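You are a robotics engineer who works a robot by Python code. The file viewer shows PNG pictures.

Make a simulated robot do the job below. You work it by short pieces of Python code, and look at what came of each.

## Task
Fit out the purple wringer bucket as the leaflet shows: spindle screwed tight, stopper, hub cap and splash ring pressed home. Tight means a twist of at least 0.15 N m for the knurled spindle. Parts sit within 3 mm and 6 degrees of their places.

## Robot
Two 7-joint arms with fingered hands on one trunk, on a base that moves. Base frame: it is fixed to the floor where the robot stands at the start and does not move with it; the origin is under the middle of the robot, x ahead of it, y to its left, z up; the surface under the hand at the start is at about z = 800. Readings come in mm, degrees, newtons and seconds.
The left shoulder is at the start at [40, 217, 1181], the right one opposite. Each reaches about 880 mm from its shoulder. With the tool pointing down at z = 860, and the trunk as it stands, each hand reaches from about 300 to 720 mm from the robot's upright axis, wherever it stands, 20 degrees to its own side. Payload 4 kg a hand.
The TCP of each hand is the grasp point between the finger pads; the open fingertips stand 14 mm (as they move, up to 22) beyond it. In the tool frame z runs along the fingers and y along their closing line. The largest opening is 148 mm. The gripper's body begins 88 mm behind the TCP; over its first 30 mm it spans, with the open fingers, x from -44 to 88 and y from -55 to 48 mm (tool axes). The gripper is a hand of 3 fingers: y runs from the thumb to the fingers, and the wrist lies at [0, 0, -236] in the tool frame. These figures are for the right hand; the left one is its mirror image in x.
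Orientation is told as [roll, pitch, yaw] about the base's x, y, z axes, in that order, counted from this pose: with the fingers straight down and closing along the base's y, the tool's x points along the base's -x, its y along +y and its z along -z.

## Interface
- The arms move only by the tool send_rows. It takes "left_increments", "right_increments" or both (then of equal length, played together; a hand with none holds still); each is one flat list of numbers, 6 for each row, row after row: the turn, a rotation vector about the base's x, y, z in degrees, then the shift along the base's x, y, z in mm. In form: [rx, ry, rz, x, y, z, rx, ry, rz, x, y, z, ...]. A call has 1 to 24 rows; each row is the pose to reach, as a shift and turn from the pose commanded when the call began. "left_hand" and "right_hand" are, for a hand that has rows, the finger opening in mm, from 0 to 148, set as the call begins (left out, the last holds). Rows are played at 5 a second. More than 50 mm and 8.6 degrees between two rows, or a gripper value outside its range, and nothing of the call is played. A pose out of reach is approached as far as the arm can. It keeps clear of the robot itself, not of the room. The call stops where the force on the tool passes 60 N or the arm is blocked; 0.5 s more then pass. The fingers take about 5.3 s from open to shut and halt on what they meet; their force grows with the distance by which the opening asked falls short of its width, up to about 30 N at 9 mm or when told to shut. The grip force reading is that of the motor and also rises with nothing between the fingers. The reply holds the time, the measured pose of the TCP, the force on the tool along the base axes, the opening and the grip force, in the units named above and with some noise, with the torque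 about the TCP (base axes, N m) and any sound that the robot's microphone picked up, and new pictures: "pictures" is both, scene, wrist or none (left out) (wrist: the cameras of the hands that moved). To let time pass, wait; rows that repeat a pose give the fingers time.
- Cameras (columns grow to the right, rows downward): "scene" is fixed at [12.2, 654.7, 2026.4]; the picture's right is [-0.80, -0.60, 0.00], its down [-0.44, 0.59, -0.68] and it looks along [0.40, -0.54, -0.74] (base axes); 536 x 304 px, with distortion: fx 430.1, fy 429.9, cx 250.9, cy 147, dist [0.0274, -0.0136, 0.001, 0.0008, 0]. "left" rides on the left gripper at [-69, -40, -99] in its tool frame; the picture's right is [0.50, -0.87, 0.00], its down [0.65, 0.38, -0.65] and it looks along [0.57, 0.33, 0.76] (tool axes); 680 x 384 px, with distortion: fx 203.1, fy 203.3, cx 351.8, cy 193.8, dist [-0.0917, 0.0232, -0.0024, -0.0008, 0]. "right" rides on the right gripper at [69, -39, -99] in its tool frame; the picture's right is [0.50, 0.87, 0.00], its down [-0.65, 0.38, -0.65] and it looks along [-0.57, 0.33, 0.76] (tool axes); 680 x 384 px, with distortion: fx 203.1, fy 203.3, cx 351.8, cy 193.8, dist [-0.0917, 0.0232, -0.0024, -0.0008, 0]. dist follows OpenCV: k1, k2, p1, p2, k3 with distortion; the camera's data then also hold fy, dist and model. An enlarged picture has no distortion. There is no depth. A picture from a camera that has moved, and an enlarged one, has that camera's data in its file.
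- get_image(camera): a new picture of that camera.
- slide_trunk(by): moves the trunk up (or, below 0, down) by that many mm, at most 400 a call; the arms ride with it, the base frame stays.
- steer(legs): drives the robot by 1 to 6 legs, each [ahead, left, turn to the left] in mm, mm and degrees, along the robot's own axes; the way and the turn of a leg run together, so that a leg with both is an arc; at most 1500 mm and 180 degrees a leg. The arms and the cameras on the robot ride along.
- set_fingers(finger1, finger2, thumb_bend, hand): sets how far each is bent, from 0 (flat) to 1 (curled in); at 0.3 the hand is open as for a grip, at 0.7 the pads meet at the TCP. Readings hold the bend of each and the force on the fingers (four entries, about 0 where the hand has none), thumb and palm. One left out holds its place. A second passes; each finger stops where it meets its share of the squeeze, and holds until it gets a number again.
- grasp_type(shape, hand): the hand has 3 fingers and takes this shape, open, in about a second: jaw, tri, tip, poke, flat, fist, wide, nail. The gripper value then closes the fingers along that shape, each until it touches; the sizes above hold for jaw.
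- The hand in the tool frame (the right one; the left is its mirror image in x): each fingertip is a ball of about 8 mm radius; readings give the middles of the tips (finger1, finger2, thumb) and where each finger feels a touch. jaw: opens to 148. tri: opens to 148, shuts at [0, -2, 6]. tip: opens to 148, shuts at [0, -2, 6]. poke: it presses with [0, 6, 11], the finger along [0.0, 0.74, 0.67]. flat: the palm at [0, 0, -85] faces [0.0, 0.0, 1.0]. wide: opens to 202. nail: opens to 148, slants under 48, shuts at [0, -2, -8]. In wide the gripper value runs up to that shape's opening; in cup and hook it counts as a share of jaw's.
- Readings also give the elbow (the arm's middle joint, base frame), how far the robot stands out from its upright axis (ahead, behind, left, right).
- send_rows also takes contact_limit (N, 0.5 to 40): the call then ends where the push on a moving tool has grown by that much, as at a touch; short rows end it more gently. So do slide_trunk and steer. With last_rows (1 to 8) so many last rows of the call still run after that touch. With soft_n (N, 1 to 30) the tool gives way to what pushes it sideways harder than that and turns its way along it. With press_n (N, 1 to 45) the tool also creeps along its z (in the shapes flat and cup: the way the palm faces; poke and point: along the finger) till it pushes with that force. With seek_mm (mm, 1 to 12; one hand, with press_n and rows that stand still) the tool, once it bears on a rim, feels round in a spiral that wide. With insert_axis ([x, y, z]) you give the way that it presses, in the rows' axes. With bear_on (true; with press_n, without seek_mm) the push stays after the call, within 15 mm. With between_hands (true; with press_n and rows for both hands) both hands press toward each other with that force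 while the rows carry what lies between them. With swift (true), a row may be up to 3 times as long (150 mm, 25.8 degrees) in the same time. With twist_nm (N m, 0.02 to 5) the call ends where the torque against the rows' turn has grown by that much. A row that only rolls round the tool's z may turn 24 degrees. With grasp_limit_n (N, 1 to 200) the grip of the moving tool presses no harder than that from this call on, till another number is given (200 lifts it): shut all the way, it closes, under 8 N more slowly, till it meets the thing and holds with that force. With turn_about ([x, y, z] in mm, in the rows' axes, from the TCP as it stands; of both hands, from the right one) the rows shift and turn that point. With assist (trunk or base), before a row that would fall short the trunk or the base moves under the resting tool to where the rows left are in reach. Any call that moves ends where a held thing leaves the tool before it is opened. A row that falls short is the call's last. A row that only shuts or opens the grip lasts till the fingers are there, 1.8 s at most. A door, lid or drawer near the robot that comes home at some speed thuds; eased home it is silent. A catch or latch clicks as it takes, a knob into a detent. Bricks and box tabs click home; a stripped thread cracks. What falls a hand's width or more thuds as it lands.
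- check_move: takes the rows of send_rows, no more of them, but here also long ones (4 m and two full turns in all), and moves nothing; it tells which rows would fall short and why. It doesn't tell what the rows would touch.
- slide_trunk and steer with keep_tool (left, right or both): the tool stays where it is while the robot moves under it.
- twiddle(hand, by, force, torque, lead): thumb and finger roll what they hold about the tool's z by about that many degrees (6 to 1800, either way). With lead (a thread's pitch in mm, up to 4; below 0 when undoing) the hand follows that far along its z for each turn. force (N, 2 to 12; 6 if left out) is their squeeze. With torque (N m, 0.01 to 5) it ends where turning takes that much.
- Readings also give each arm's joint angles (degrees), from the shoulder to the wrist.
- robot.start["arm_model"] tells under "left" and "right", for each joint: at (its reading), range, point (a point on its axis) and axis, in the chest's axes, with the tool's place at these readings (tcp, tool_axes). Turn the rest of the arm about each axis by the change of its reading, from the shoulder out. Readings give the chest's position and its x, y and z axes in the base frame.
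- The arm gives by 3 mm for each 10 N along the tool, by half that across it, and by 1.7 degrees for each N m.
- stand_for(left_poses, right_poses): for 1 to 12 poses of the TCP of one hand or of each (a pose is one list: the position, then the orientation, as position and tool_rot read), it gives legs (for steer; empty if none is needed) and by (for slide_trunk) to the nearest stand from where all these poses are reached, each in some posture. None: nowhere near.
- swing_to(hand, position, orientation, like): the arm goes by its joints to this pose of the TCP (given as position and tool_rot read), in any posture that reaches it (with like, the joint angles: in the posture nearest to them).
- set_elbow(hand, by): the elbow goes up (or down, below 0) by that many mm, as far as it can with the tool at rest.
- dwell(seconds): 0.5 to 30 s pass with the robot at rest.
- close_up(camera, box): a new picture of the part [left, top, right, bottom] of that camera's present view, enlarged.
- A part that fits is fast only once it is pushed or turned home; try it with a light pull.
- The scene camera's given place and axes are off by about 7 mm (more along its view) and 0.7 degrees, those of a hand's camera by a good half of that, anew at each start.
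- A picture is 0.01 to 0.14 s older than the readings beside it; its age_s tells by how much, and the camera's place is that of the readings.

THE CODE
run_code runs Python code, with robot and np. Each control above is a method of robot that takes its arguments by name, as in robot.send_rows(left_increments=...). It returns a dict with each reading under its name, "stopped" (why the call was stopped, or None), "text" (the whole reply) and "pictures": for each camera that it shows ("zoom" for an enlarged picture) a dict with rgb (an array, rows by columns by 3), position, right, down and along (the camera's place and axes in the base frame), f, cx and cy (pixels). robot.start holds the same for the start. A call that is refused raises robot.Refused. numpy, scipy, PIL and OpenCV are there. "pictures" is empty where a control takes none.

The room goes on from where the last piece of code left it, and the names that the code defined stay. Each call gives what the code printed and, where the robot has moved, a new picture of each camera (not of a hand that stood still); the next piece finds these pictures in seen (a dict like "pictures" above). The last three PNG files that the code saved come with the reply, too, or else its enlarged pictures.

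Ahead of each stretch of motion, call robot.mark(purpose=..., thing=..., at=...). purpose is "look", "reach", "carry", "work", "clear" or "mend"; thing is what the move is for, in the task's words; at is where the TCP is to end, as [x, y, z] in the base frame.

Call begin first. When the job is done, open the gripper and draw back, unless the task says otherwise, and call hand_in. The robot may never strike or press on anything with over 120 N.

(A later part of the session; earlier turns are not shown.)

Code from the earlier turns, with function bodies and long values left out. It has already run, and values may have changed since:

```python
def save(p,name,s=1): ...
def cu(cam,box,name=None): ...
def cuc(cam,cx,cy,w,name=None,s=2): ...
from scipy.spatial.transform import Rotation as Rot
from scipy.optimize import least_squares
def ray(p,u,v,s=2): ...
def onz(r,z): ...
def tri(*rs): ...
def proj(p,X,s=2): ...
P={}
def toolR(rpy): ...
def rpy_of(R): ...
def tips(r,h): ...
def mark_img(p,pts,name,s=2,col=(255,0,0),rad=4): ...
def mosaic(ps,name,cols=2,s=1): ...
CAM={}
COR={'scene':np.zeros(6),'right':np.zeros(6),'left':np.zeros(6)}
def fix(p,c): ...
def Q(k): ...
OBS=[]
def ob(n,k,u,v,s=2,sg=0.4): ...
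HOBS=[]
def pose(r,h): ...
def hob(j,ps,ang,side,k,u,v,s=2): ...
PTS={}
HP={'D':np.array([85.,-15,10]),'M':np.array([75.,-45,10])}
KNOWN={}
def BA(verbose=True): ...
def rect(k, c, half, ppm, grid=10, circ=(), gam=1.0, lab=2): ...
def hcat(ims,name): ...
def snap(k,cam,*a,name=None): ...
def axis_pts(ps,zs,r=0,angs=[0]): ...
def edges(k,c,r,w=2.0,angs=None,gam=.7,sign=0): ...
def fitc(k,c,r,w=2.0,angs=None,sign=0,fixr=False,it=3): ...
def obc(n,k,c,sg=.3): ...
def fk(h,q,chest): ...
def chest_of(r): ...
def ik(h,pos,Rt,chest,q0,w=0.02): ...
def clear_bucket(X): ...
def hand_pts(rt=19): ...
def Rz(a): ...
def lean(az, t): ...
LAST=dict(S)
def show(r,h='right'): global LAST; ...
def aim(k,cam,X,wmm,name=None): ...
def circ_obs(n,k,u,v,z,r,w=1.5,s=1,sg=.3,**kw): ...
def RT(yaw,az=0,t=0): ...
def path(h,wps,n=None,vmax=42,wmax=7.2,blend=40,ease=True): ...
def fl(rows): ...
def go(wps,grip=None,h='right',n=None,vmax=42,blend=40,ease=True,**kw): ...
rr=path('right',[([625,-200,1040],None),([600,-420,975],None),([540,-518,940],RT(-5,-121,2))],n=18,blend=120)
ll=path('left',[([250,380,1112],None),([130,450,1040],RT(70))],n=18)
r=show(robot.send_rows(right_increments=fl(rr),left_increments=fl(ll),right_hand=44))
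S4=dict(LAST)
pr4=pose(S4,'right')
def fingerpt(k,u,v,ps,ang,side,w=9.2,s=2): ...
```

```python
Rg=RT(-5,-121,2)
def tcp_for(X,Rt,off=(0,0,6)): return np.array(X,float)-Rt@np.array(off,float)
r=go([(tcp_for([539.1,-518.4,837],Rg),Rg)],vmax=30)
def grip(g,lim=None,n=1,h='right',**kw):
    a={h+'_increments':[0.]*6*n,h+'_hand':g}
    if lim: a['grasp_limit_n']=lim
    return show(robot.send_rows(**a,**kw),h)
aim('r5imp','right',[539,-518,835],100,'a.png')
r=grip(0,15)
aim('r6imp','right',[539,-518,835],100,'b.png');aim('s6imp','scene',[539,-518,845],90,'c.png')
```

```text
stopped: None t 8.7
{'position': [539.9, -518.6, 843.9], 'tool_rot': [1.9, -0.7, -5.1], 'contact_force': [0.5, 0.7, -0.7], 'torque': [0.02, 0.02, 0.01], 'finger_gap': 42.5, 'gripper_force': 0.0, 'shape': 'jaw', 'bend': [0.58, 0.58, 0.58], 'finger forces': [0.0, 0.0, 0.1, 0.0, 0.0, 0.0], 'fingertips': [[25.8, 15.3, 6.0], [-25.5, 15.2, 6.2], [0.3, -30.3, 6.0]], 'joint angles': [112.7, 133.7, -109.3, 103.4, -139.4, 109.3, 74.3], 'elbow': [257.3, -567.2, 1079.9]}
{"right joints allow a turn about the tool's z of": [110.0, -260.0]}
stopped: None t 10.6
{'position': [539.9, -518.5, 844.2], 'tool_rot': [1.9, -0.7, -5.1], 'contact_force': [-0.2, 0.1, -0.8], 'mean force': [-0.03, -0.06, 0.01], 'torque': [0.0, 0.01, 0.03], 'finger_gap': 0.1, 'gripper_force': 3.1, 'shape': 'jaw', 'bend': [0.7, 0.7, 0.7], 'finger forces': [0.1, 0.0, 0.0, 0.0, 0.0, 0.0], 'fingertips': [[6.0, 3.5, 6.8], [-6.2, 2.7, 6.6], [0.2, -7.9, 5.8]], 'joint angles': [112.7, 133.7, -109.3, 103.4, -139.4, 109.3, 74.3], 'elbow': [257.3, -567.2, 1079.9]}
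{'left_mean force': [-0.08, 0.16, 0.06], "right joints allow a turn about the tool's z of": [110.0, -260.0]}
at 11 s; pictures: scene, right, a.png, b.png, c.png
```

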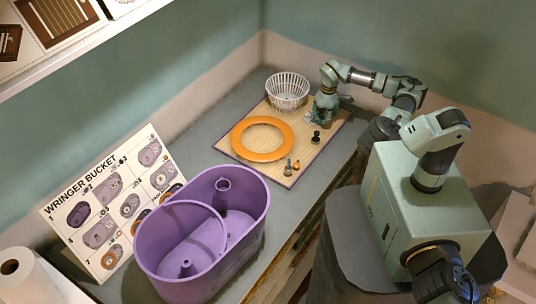

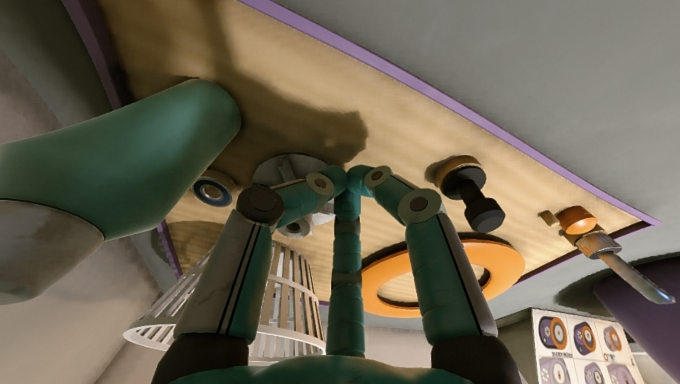

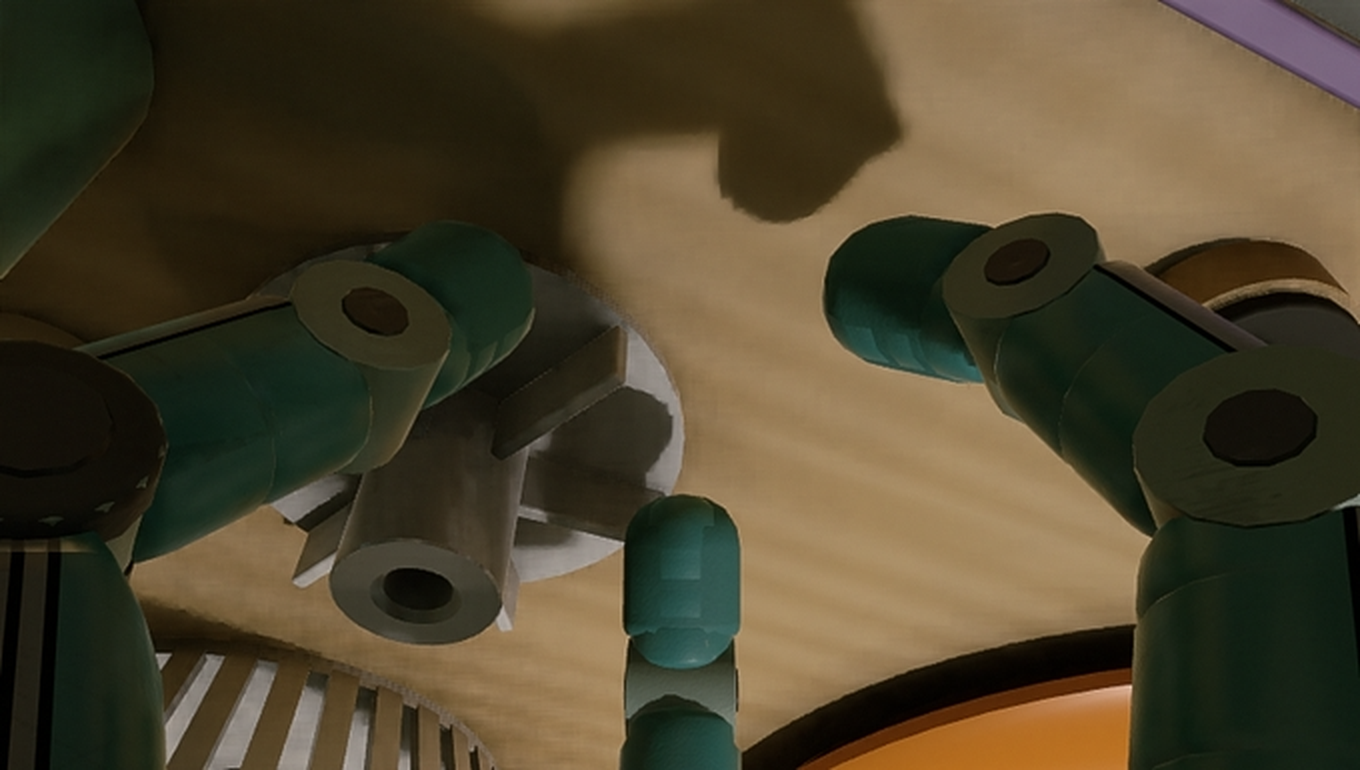

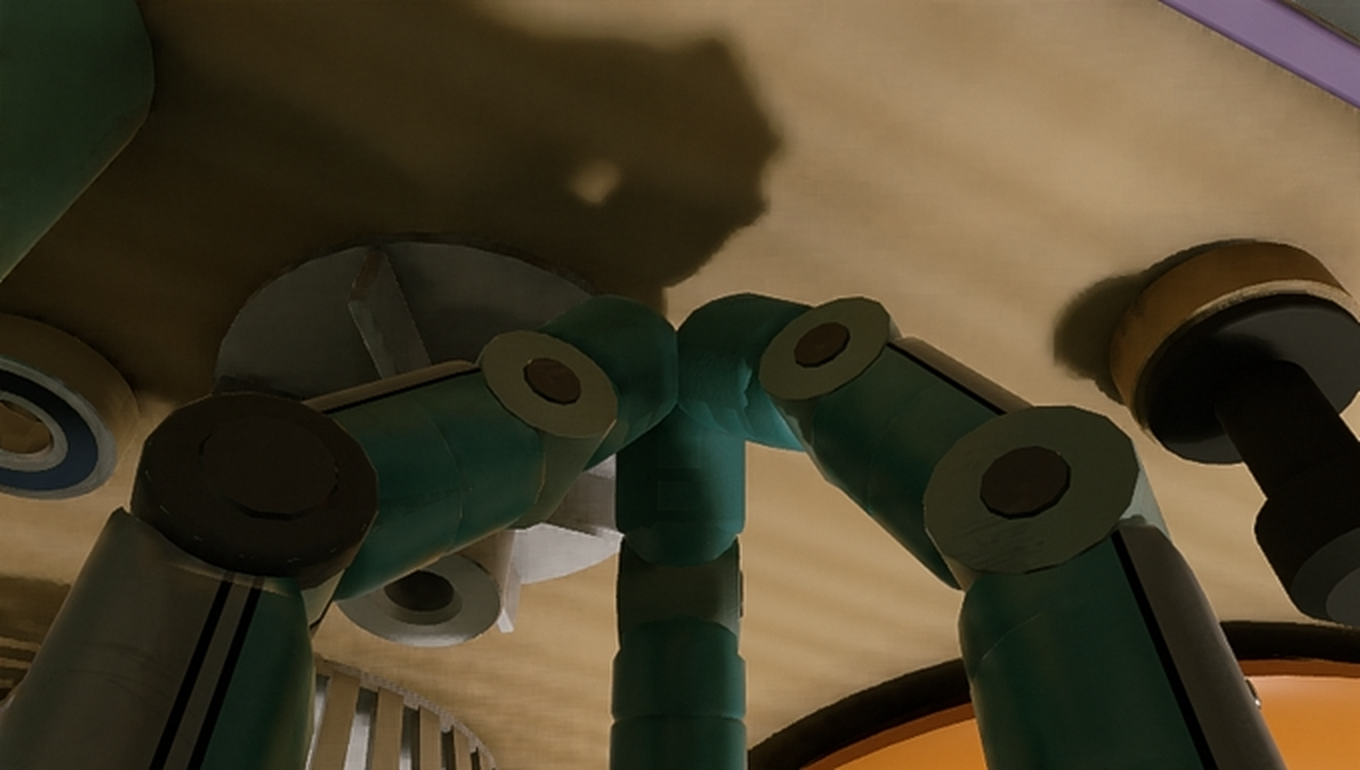

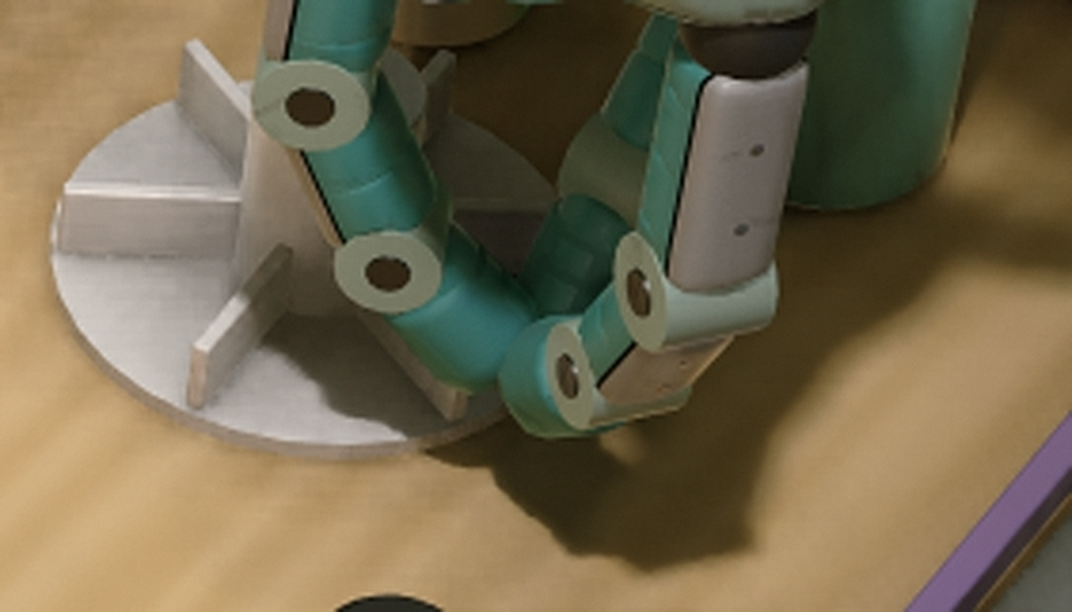

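```python
S6=dict(LAST);pr6=pose(S6,'right')
c=onz(ray(Q('r5imp'),416,591),846.3);f=fitc('r5imp',c,12.8,1.5);print(f)
print(fitc('s6imp',[f[0][0],f[0][1],813],40,3,range(20,170,3)),fitc('r4imp',[539,-518.4,813],40,2),fitc('r5imp',[f[0][0],f[0][1],813],40,3,range(80,170,3)))
print(fingerpt('s6imp',310,106,pr6,150,-1),fingerpt('s6imp',388,273,pr6,150,-1),fingerpt('r6imp',552,380,pr6,270,1),fingerpt('r6imp',270,465,pr6,270,1),fingerpt('r6imp',822,345,pr6,30,-1),fingerpt('r6imp',1025,482,pr6,30,-1))
snap('s6tray','scene',300,128,170);mark_img(Q('s6tray'),np.array(list(PTS.values())),'a.png')
snap('s6b','scene',203,230,230);mark_img(Q('s6b'),np.array(list(PTS.values())),'b.png')
snap('r6f','right');mark_img(Q('r6f'),np.array(list(PTS.values())),'c.png')
```

```text
(array([ 583.8, -541.4,  846.3]), 12.53, 0.1, 85)
(array([ 580.9, -540.2,  813. ]), 39.37, 0.63, 39) (array([ 538.8, -518.6,  813. ]), 40.52, 0.08, 85) (array([ 586.7, -548.7,  813. ]), 47.62, 0.27, 24)
[ 37.6 -39.7] [ 22. -10.] [ 20.2 -11.5] [ 42.1 -37. ] [24.7 -8. ] [ 40.2 -37.6]
at 11 s; pictures: a.png, b.png, c.png
```

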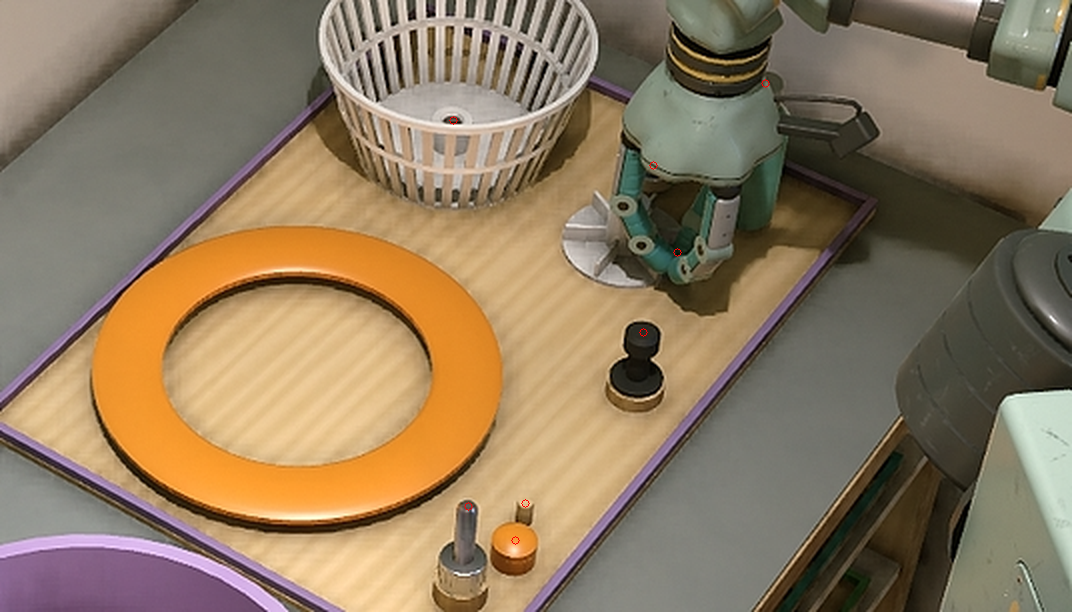

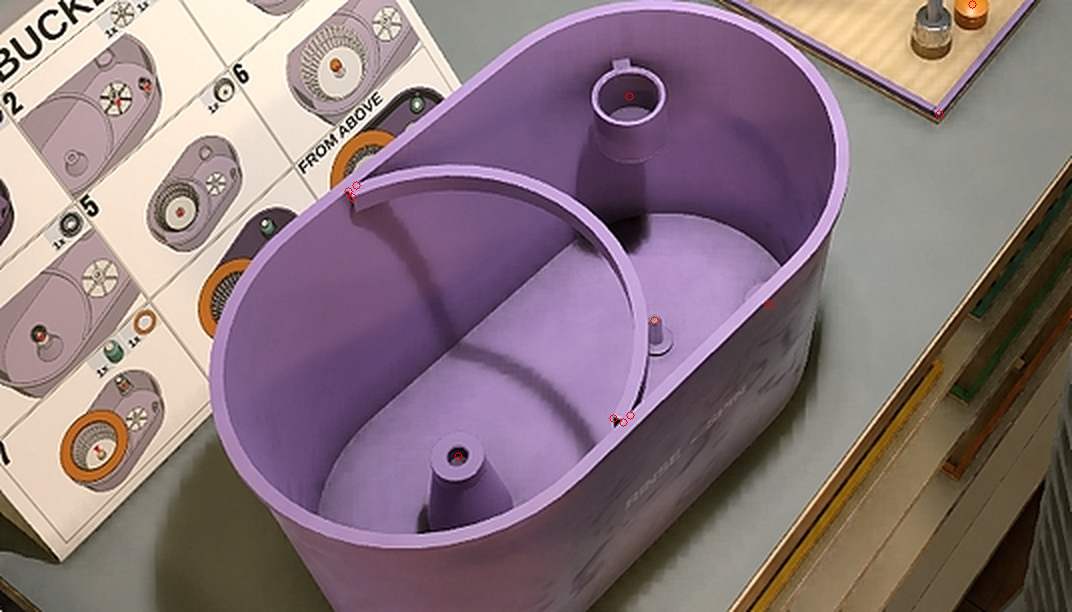

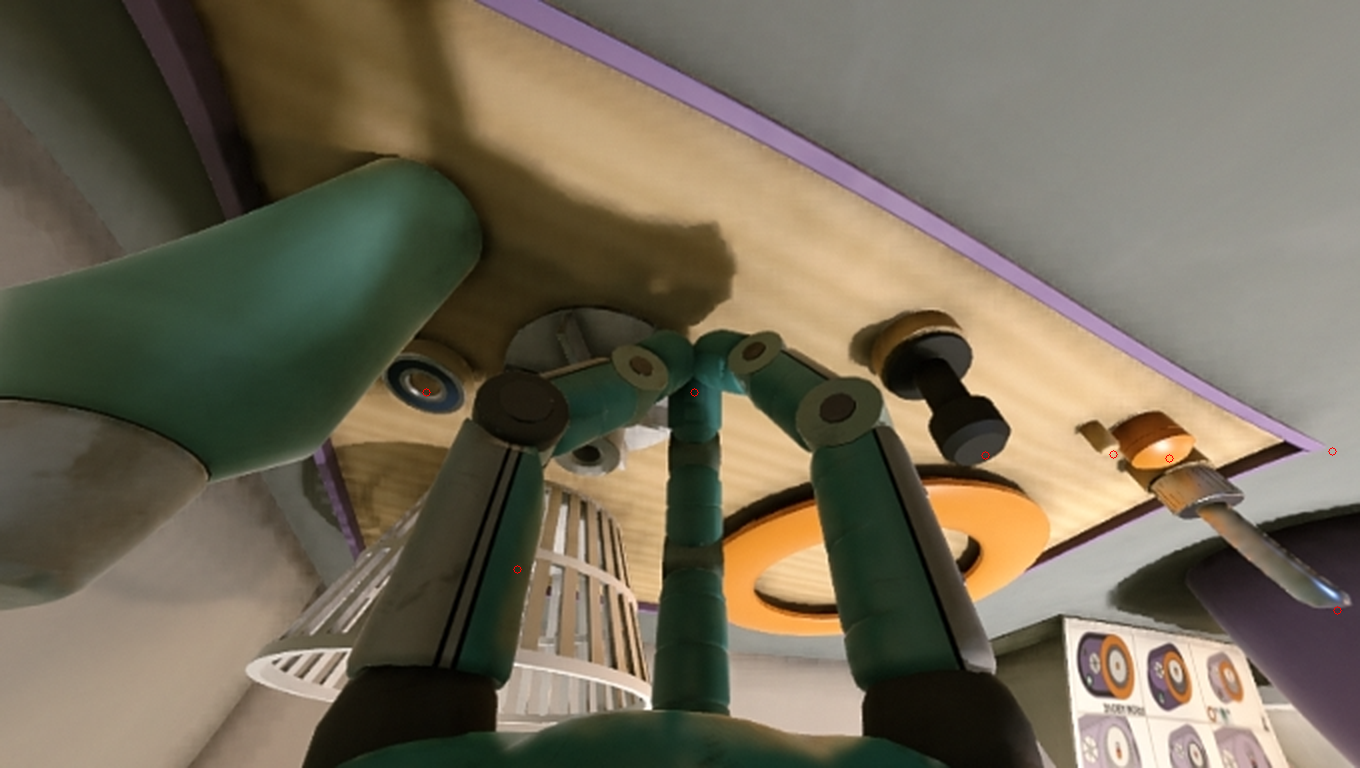

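```python
print({k:v for k,v in P['r6f'].items() if k!='rgb'})
def camdir(k,u,v,s=2):
    p=P[k];o,d=ray(p,u,v,s);return np.round(np.degrees(np.arctan([d@p['right']/(d@p['along']),d@p['down']/(d@p['along'])])),2).tolist()
print(camdir('r4imp',276,715),camdir('r5imp',375,311),camdir('r4imp',1181,645),camdir('r5imp',1017,262))
print(camdir('r6imp',552,380),camdir('r6f',640,366),camdir('r6imp',1025,482),camdir('r6f',838,407))
snap('r6z','right',430,200,480);mark_img(Q('r6z'),np.array(list(PTS.values())),'a.png')
aim('r6be','right',PTS['bearing'],55);aim('r6st','right',PTS['stopper top']-[0,0,15],75);aim('r6cap','right',PTS['cap top'],60);aim('r6sp','right',PTS['spindle top'],60)
mosaic([P[k] for k in('r6be','r6st','r6cap','r6sp')],'b.png')
for k,n in [('r6be','bearing'),('r6st','stopper top'),('r6cap','peg top'),('r6sp','spindle top')]: print(n,proj(Q(k),PTS[n],1))
```

```text
{'position': array([ 465.5, -555.5,  938.8]), 'right': array([-0.4,  0.9,  0. ]), 'down': array([0.7, 0.3, 0.7]), 'along': array([ 0.6,  0.3, -0.7]), 'f': 203.1, 'cx': 351.8, 'cy': 193.8, 'fy': 203.3, 'dist': array([-0.1,  0. , -0. , -0. ,  0. ]), 'model': 'radial', 'age_s': 0.097}
[-18.63, -7.03] [-18.61, -7.07] [18.08, -9.91] [18.05, -9.9]
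[-8.78, -3.12] [-8.98, -3.11] [18.4, 2.9] [18.44, 2.71]
tile 700 400
bearing [[354.4 190.1]]
stopper top [[357.1 242.2]]
peg top [[184.1 179.6]]
spindle top [[597.4 182. ]]
at 11 s; pictures: a.png, b.png
```

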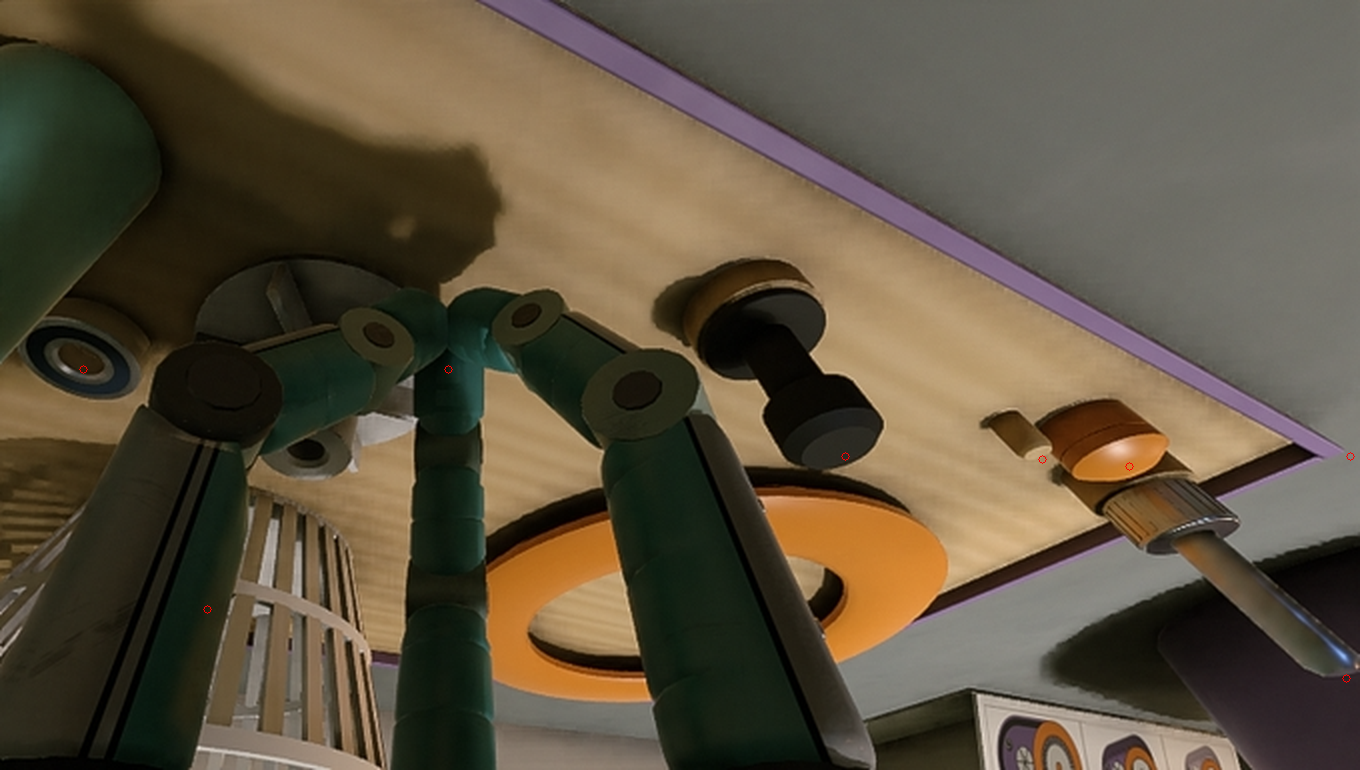

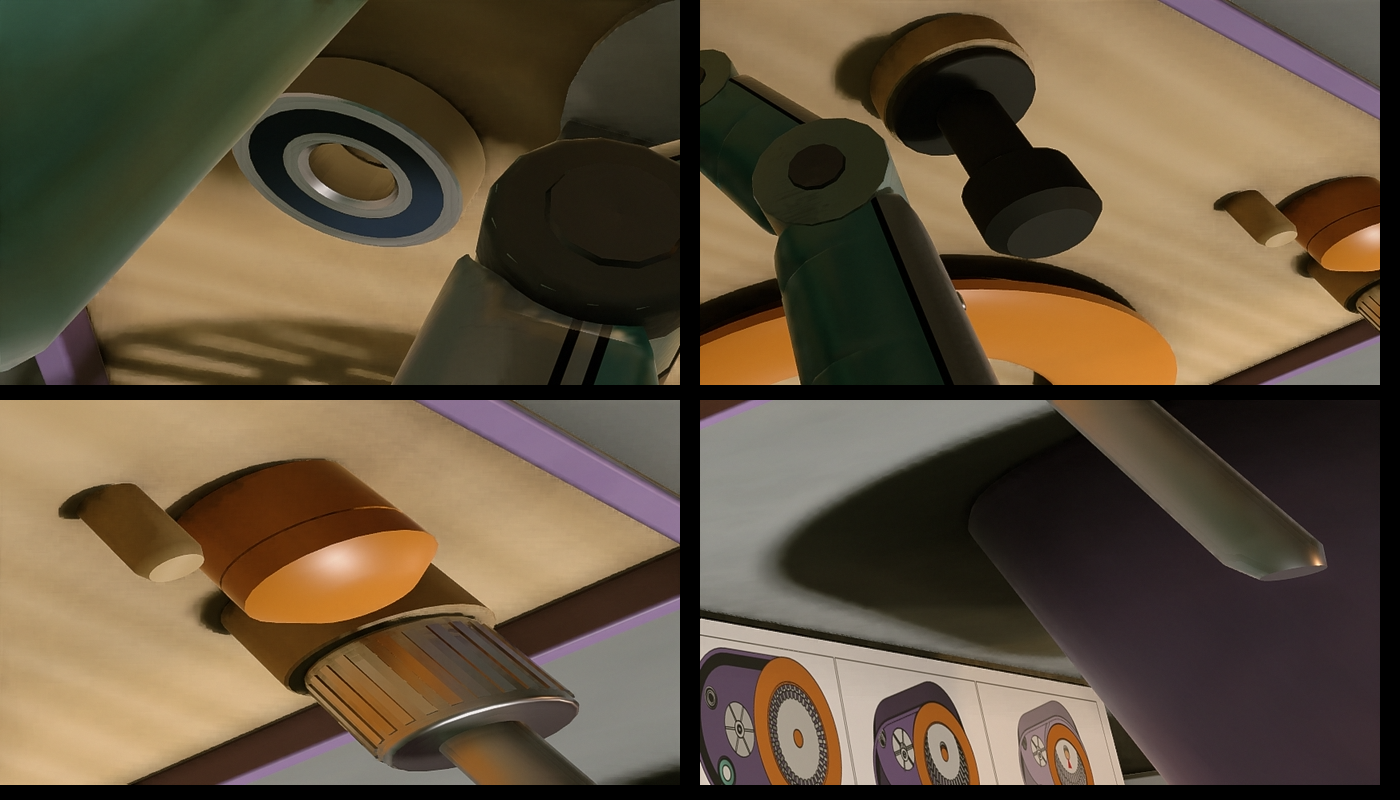

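```python
GC={}
def gid(k):
    if CAM[k]=='scene': return None
    for g in GC:
        if g[0]==CAM[k] and np.linalg.norm(np.array(g[1:])-P[k]['position'])<1.0: return g
    g=(CAM[k],)+tuple(np.round(P[k]['position'],1).tolist());GC[g]=np.zeros(6);return g
def gfix(p,g):
    if g is None: return p
    Rm=Rot.from_rotvec(g[:3],degrees=True).as_matrix();q=dict(p)
    q['position']=p['position']+g[3:]
    for a in('right','down','along'): q[a]=Rm@p[a]
    return q
USEG=True
def Q(k):
    q=fix(P[k],COR[CAM[k]])
    return gfix(q,GC.get(gid(k))) if USEG else q
def BA(verbose=True):
    names=sorted({o[0] for o in OBS if len({gid(q[1]) for q in OBS if q[0]==o[0]})>=2 or o[0] in KNOWN})
    for n in names:
        if n not in PTS: PTS[n]=np.array(KNOWN[n][0],float) if n in KNOWN else tri(*[ray(Q(o[1]),o[2],o[3],1) for o in OBS if o[0]==n])[0]
    cams=['scene','right','left'];obs=[o for o in OBS if o[0] in names]
    keys={o[1] for o in obs}|{o[4] for o in HOBS};G={k:gid(k) for k in keys}
    gs=sorted({g for g in G.values() if g})
    def near(ps):
        c=[(np.linalg.norm(ps[0]+ps[1]@np.array([69 if g[0]=='right' else -69,-39.5,-99])-np.array(g[1:])),g) for g in gs];return min(c)[1]
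    hg=[near(o[1]) for o in HOBS]
    x0=np.concatenate([COR[c] for c in cams]+[HP['D'],HP['M']]+[PTS[n] for n in names]+[GC[g] for g in gs]);o2=24+3*len(names)
    def res(x):
        C={c:x[6*i:6*i+6] for i,c in enumerate(cams)};H={'D':x[18:21],'M':x[21:24]}
        X={n:x[24+3*i:27+3*i] for i,n in enumerate(names)};gc={g:x[o2+6*i:o2+6*i+6] for i,g in enumerate(gs)}
        q={k:gfix(fix(P[k],C[CAM[k]]),gc.get(G[k])) for k in keys}
        r=[]
        for n,k,u,v,sg in obs:
            p=q[k];d=(X[n]-p['position'])@p['along']
            r+=list((proj(p,X[n],1)[0]-[u,v])*d/p['f']/sg)
        for (j,ps,ang,side,k,u,v),g in zip(HOBS,hg):
            a=np.radians(ang);h=H[j] if isinstance(j,str) else j
            Y=ps[0]+ps[1]@np.array([h[0]*np.cos(a)-side*h[2]*np.sin(a),h[0]*np.sin(a)+side*h[2]*np.cos(a),h[1]])
            Y=np.array(g[1:])+gc[g][3:]+Rot.from_rotvec(gc[g][:3],degrees=True).apply(Y-np.array(g[1:]))
            p=q[k];d=(Y-p['position'])@p['along']
            r+=list((proj(p,Y,1)[0]-[u,v])*d/p['f']/0.4)
        for n in KNOWN:
            if n in X: r+=list((X[n]-KNOWN[n][0])/KNOWN[n][1])
        r+=list(C['scene']/[.5,.5,.5,5,5,9]);r+=list(C['right']/[.3,.3,.3,3,3,5]);r+=list(C['left']/[.3,.3,.3,3,3,5])
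        r+=[(H['D'][2]-10)/2,(H['M'][2]-10)/2]
        for g in gs: r+=list(gc[g]/[.12,.12,.12,1.2,1.2,1.2])
        return np.array(r)
    so=least_squares(res,x0,method='lm',max_nfev=6*len(x0));x=so.x
    sd=np.sqrt(np.diag(np.linalg.inv(so.jac.T@so.jac)))
    for i,c in enumerate(cams): COR[c]=x[6*i:6*i+6];print(c,np.round(COR[c],2).tolist(),np.round(sd[6*i:6*i+6],2).tolist())
    HP['D']=x[18:21];HP['M']=x[21:24];print(HP,'rms',np.sqrt(np.mean(so.fun**2)))
    for i,g in enumerate(gs): GC[g]=x[o2+6*i:o2+6*i+6];print(g,np.round(GC[g],2).tolist())
    for i,n in enumerate(names):
        PTS[n]=x[24+3*i:27+3*i]
        if verbose: print(n,PTS[n],sd[24+3*i:27+3*i],[round(float(np.hypot(*so.fun[2*j:2*j+2])*o[4]),1) for j,o in enumerate(obs) if o[0]==n])
    if verbose: print(so.fun[2*len(obs):2*len(obs)+2*len(HOBS)]*.4)
circ_obs('bearing','r6be',348,175,820,14.1,w=1)
ob('stopper top','r6st',346,230,1);ob('peg top','r6cap',176,168,1);ob('spindle top','r6sp',593,174,1,.6)
BA()
```

```text
bearing r6be (array([ 603.6, -608.6,  820. ]), 13.83, 0.03, 90)
scene [0.16, -0.22, 0.2, -1.45, -9.57, -0.42] [0.09, 0.09, 0.09, 2.07, 2.47, 3.01]
right [-0.3, -0.1, 0.03, 4.08, -3.67, -0.72] [0.12, 0.11, 0.09, 0.32, 1.63, 1.92]
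left [0.02, -0.27, -0.24, 0.65, 0.6, 0.98] [0.14, 0.12, 0.11, 0.34, 1.63, 1.93]
{'D': array([ 78.5, -18.9,   9. ]), 'M': array([ 67. , -50.3,   9.5])} rms 0.44265536387784027
('left', 462.6, 278.5, 1212.0) [-0.12, -0.09, 0.03, 0.74, 0.05, -0.24]
('left', 550.4, -12.6, 1211.0) [0.14, -0.02, 0.04, -0.25, -0.63, -0.44]
('right', 321.9, -400.4, 1270.7) [-0.07, 0.0, 0.02, -0.87, -0.1, -0.01]
('right', 464.6, -552.8, 1036.5) [0.01, 0.03, 0.05, -0.24, -1.11, -0.46]
('right', 465.5, -555.5, 938.8) [-0.03, -0.01, -0.01, 0.08, 0.92, 0.67]
('right', 554.1, -162.6, 1269.3) [0.02, 0.04, -0.03, 0.23, 1.13, 0.1]
a1 [ 649.9  229.6 1018.5] [0.9 1.  2.6] [0.1, 0.0, 0.1]
a2 [ 644.2  231.8 1018.6] [0.9 1.  2.6] [0.0, 0.1, 0.3]
a3 [ 649.3  223.8 1018.6] [0.9 1.  2.6] [0.0, 0.1, 0.1]
a4 [ 421.1  252.5 1018.7] [0.8 0.9 2.6] [0.0, 0.1, 0.1]
a5 [ 415.2  251.1 1018.9] [0.8 0.9 2.6] [0.1, 0.1, 0.1]
a6 [ 414.7  245.5 1018.8] [0.8 0.9 2.6] [0.2, 0.2, 0.3]
basket hub [ 730.7 -553.8  832.3] [1.7 1.6 3.3] [0.5, 0.5]
bearing [ 606.4 -609.   818.1] [1.3 1.2 3. ] [0.1, 0.1, 0.0]
bottle top [ 540.8 -616.1  916.6] [1.6 2.1 3.5] [0.2, 0.2]
cap top [ 500.1 -270.5  825.8] [1.  0.9 2.9] [0.0, 0.0]
drain [469.2  42.1 820.7] [0.9 0.8 2.8] [0.0, 0.0]
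holder [579.3  47.8 978. ] [0.7 0.7 2.6] [0.2, 0.2, 0.1]
imp top [ 539.  -519.3  844.7] [1.  0.9 2.9] [0.0, 0.1, 0.0]
peg top [ 511.5 -299.4  823.8] [0.8 0.9 2.7] [0.3, 0.8, 0.1, 0.1]
pin [517.4 107.9 839.2] [0.9 0.9 2.7] [0.2, 0.4, 0.2, 0.0]
post [535.9 278.4 884.1] [1.  1.1 2.7] [0.1, 0.1]
spindle top [ 510.3 -229.7  887. ] [0.8 0.9 2.7] [0.3, 0.7, 0.3, 0.3]
stopper top [ 512.8 -429.7  860.8] [0.8 0.9 2.7] [0.5, 0.1, 0.4, 0.2]
trayc [ 465.  -169.8  815.8] [0.8 0.8 2.7] [0.2, 0.2, 0.6, 0.2]
[ 0.3 -0.1 -0.3 -0.2  0.4  0.  -0.1 -0.  -0.2  0.   0.1  0.  -0.3 -0.1  0.3 -0.  -0.1 -0.3 -0.1 -0.1 -0.   0.1  0.   0.2 -0.2  0.6 -0.1 -0.3  0.1  0.1 -0.
  0.1 -0.  -0.3 -0.2 -0.   0.2 -0.1  0.   0.1  0.2 -0.3  0.1 -0.1]
at 11 s; pictures: none, as the robot has not moved
```

```python
f=fitc('r5imp',onz(ray(Q('r5imp'),416,591),844.7),12.8,1.5);print(f)
IMP=f[0].copy()
robot.mark(purpose='mend',thing='impeller',at=[float(IMP[0]),float(IMP[1]),842])
t=tcp_for([IMP[0],IMP[1],835],Rg)
r=go([([540,-518.5,876],Rg),([t[0],t[1],876],Rg),(t,Rg)],grip=44,vmax=15,blend=20)
def loc(k): # current-reading frame: no group offset
    return fix(P[k],COR[CAM[k]])
def intool(X,h='right'):
    p,Rm=pose(LAST,h);return Rm.T@(np.array(X)-p)
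aim('r7imp','right',[IMP[0],IMP[1],835],100,'a.png')
f=fitc('r7imp',IMP,12.9,3);print(f,intool(f[0]))
```

```text
(array([ 586.5, -540.5,  844.7]), 12.82, 0.1, 83)
stopped: None t 13.0
{'position': [585.6, -539.0, 840.2], 'tool_rot': [1.4, -1.1, -5.1], 'contact_force': [0.3, -0.2, 0.7], 'torque': [0.03, -0.01, -0.03], 'finger_gap': 42.2, 'gripper_force': 0.1, 'shape': 'jaw', 'bend': [0.58, 0.58, 0.58], 'finger forces': [0.1, 0.1, 0.0, 0.0, 0.1, 0.0], 'fingertips': [[26.0, 14.0, 5.8], [-26.3, 14.7, 6.9], [0.6, -30.2, 5.9]], 'joint angles': [113.3, 126.5, -111.3, 91.0, -135.6, 104.8, 71.5], 'elbow': [301.0, -561.0, 1093.7]}
{"right joints allow a turn about the tool's z of": [120.0, -260.0]}
(array([ 585.8, -539.9,  844.7]), 12.85, 0.07, 87) [-0.4 -0.8 -4.5]
at 13 s; pictures: scene, right, a.png
```

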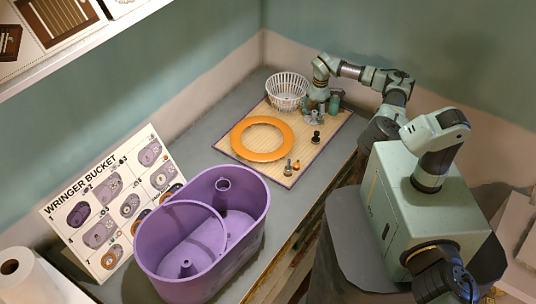

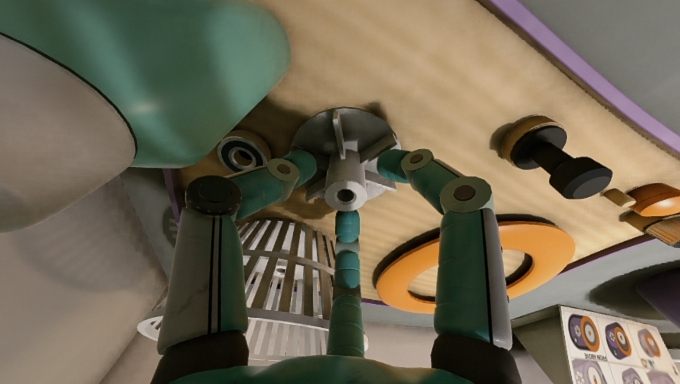

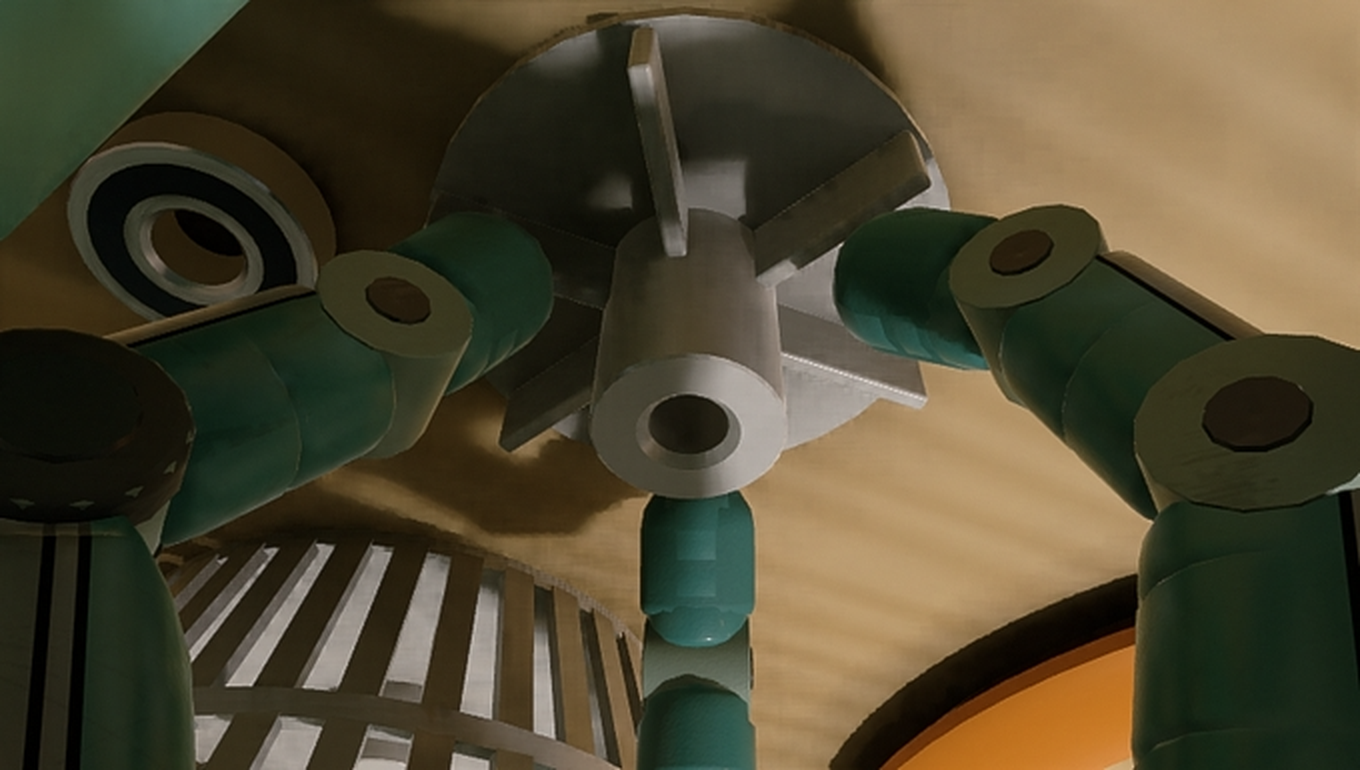

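```python
robot.mark(purpose='reach',thing='impeller',at=[586,-540,840])
r=grip(0,15)
aim('r8imp','right',[IMP[0],IMP[1],835],100,'a.png')
f=fitc('r8imp',IMP,12.9,3);print(f,intool(f[0]))
f=fitc('r8imp',[IMP[0],IMP[1],811.5],40.5,3,range(155,255,2));print(f,intool(f[0]))
```

```text
stopped: None t 14.5
{'position': [585.4, -539.2, 840.1], 'tool_rot': [1.4, -1.1, -5.1], 'contact_force': [0.7, 0.2, 0.0], 'mean force': [-0.02, -0.12, 0.28], 'torque': [0.0, 0.02, 0.0], 'finger_gap': 23.9, 'gripper_force': 15.0, 'shape': 'jaw', 'bend': [0.66, 0.66, 0.63], 'finger forces': [13.5, 12.9, 0.1, 0.1, 13.2, 0.0], 'fingertips': [[14.8, 7.3, 5.2], [-14.9, 8.2, 5.0], [0.2, -18.9, 4.8]], 'touch': [[11.8, 6.3, 4.1], [-9.6, 6.8, 5.2], [-0.4, -14.1, 4.4]], 'joint angles': [113.3, 126.6, -111.3, 91.1, -135.6, 104.8, 71.5], 'elbow': [301.0, -561.0, 1093.7]}
{'left_mean force': [-0.02, 0.07, -0.07], "right joints allow a turn about the tool's z of": [120.0, -260.0]}
(array([ 585.6, -540. ,  844.7]), 12.93, 0.12, 88) [-0.3 -0.6 -4.6]
(array([ 584.8, -540.7,  811.5]), 40.72, 0.13, 33) [ 1.  -2.3 28.5]
at 15 s; pictures: scene, right, a.png
```

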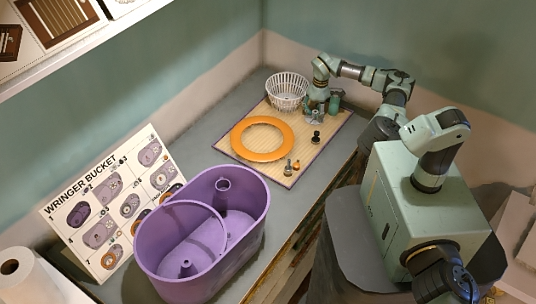

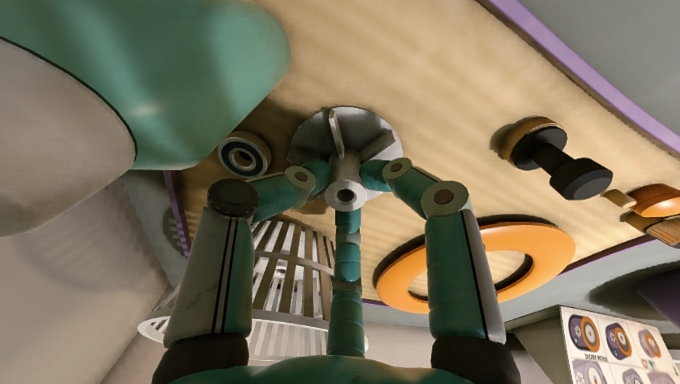

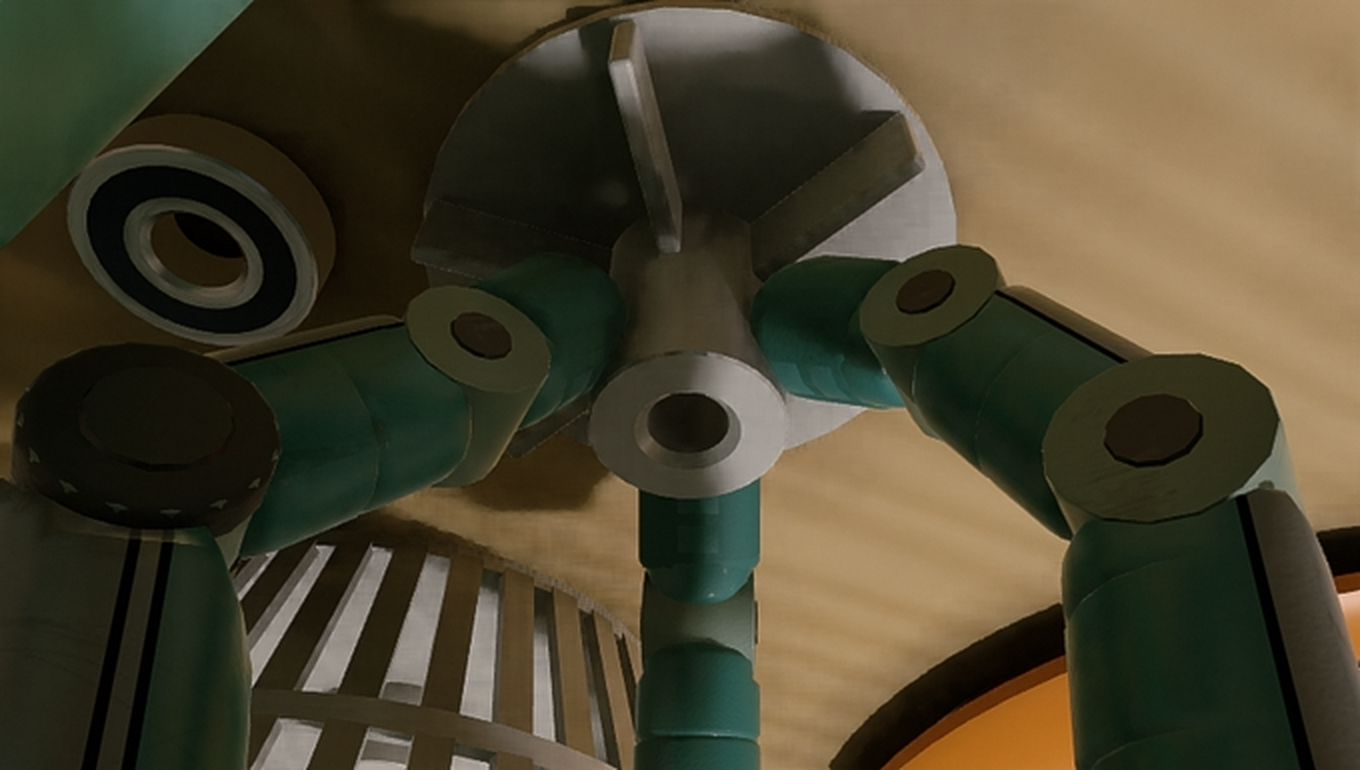

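```python
robot.mark(purpose='carry',thing='impeller',at=[517,108,844])
Rimp=pose(LAST,'right')[1]
r=show(robot.slide_trunk(by=70))
Rb=Rz(20)@Rimp
wp=[([600,-400,1010],None),([590,-130,1080],None),([517,97,1080],Rb),([517,97,1040],Rb)]
print(robot.check_move(right_increments=fl(path('right',wp,blend=100)))['text'])
def hand_pts(g=24,gs=None):
    pts=[];A=np.radians(np.arange(0,360,10))
    for z,r,xc in [(-86,50,44),(-100,52,44),(-118,50,44),(-136,44,44),(-150,32,44),(-165,32,44),(-178,32,44),(-182,42,44),(-200,48,50),(-236,60,60)]:
        pts+=[(np.clip(r*np.cos(a),-xc,xc),min(r*np.sin(a),48 if z>-140 else 99),z) for a in A]
    for z in (-88,-103,-120):
        for r in (50,70,90,97):
            for w in (-10,0,10):
                a=np.radians(-30);pts.append((r*np.cos(a)-w*np.sin(a),r*np.sin(a)+w*np.cos(a),z))
    gs=gs or [g,g,g]
    for a,g,ex in zip(np.radians([30,150,270]),gs,(0,0,3)):
        I=lambda v:np.interp(g,[0,42.5,148],v)
        ch=np.array([[38,-90],[I([39,56,67])+ex,I([-38.5,-44,-50])],[I([23,46,78.5]),I([-9,-13,-19])],[I([9,31,83]),4]])
        for i in range(3):
            for s in (0,.5,1):
                r,z=ch[i]*(1-s)+ch[i+1]*s
                for b in A[::3]: pts.append((r*np.cos(a)+10*np.cos(b),r*np.sin(a)+10*np.sin(b),z))
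    return np.array(pts)
C1=PTS['post'][:2].copy();HOLD=PTS['holder'].copy()
for dy,z in [(-10,1060),(-10,1000),(-10,960),(-10,920),(-10,895),(0,880),(0,845)]: print(z,clear_bucket(hand_pts(24)@Rb.T+[517.4,107.9+dy,z]),clear_bucket(hand_pts(36)@Rb.T+[517.4,107.9+dy,z]))
```

```text
stopped: None t 16.1
{'position': [584.5, -540.9, 911.5], 'tool_rot': [1.4, -1.1, -5.1], 'contact_force': [0.5, -0.3, -0.9], 'torque': [0.05, 0.0, -0.01], 'finger_gap': 23.9, 'gripper_force': 15.0, 'shape': 'jaw', 'bend': [0.66, 0.66, 0.63], 'finger forces': [13.0, 13.4, 0.0, 0.0, 12.7, 0.0], 'fingertips': [[15.2, 9.1, 5.4], [-14.9, 8.2, 5.0], [0.2, -18.9, 4.8]], 'touch': [[11.5, 6.8, 5.4], [-10.4, 6.4, 5.2], [-0.2, -14.0, 5.0]], 'joint angles': [114.8, 127.0, -111.6, 91.0, -137.1, 105.9, 70.7], 'elbow': [301.4, -562.3, 1158.2]}
every row is in reach
right fingertips at the last pose, as now bent (base frame): [[502.0, 103.0, 1034.0], [531.0, 110.0, 1035.0], [523.0, 79.0, 1034.0]]
1060 [86.3 48.5 81.2] [82.  46.  79.6]
1000 [57.7 18.9 33.7] [53.8 16.2 30. ]
960 [29.5 13.  18.4] [29.5 10.  17.2]
920 [12.6  8.3 15.5] [12.6  8.3 14.4]
895 [10.5  8.3  5.1] [10.5  8.3  5.1]
880 [15.2 -0.3  9.4] [15.2 -0.3  9.4]
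845 [12.2 13.3  9.4] [12.2 13.3  9.4]
at 16 s; pictures: scene, right, left
```

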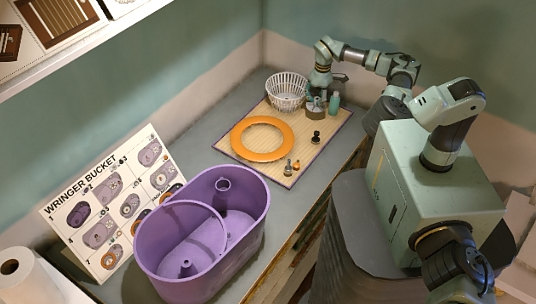

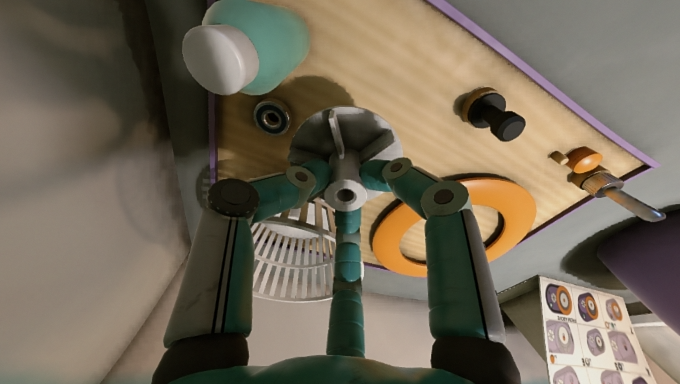

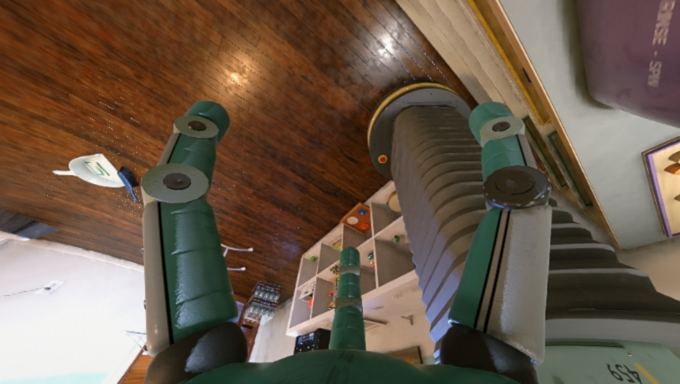

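```python
snap('r9ring','right',425,222,220);aim('r9st','right',PTS['stopper top']-[0,0,15],75);aim('r9be','right',PTS['bearing'],55);aim('r9cap','right',PTS['cap top'],60);aim('r9bo','right',PTS['bottle top'],50)
Rb=Rz(27)@Rimp
for z in (1000,960,930,910,895,880,870):
    best=max((clear_bucket(hand_pts(24)@Rb.T+[517.4+dx,107.9+dy,z]).min(),dx,dy) for dx in range(-12,5,2) for dy in range(-20,1,2));print(z,best,clear_bucket(hand_pts(24)@Rb.T+[517.4,107.9,z]))
r=go([([600,-400,1010],None),([590,-130,1080],None),([513,97,1080],Rb),([513,97,1030],Rb)],blend=100)
aim('r10a','right',[517,108,900],200,'a.png');aim('s10','scene',[517,108,1000],200,'b.png')
```

```text
1000 (np.float64(24.996249975625865), 4, -20) [59.   7.4 35.5]
960 (np.float64(18.430635828078792), -6, -20) [33.6 -1.1 16.7]
930 (np.float64(10.806334225530563), -2, -12) [20.6 -1.1 10.5]
910 (np.float64(9.21666934372611), 0, -12) [18.9 -2.7 10.5]
895 (np.float64(7.785940469768562), -4, -10) [17.6 -0.2 10.5]
880 (np.float64(6.97163624651224), -4, -8) [16.3 -0.2  9.2]
870 (np.float64(9.33903891797248), -4, -4) [15.4  6.4  9.2]
stopped: None t 21.3
{'position': [514.5, 96.8, 1029.1], 'tool_rot': [1.3, -1.2, 22.2], 'contact_force': [0.1, -0.5, -0.5], 'torque': [-0.02, 0.01, 0.0], 'finger_gap': 23.4, 'gripper_force': 14.9, 'shape': 'jaw', 'bend': [0.66, 0.66, 0.63], 'finger forces': [12.7, 12.6, 0.1, 0.0, 12.2, 0.0], 'fingertips': [[15.2, 7.4, 5.6], [-14.4, 8.3, 4.6], [0.2, -18.9, 4.8]], 'touch': [[9.8, 4.9, 5.1], [-10.2, 5.7, 4.7], [-0.4, -13.5, 4.9]], 'joint angles': [100.9, 40.9, -102.2, 111.8, -115.1, 97.0, 150.4], 'elbow': [583.5, -184.1, 1299.9]}
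{"right joints allow a turn about the tool's z of": [50.0, -320.0]}
at 21 s; pictures: scene, right, a.png, b.png
```

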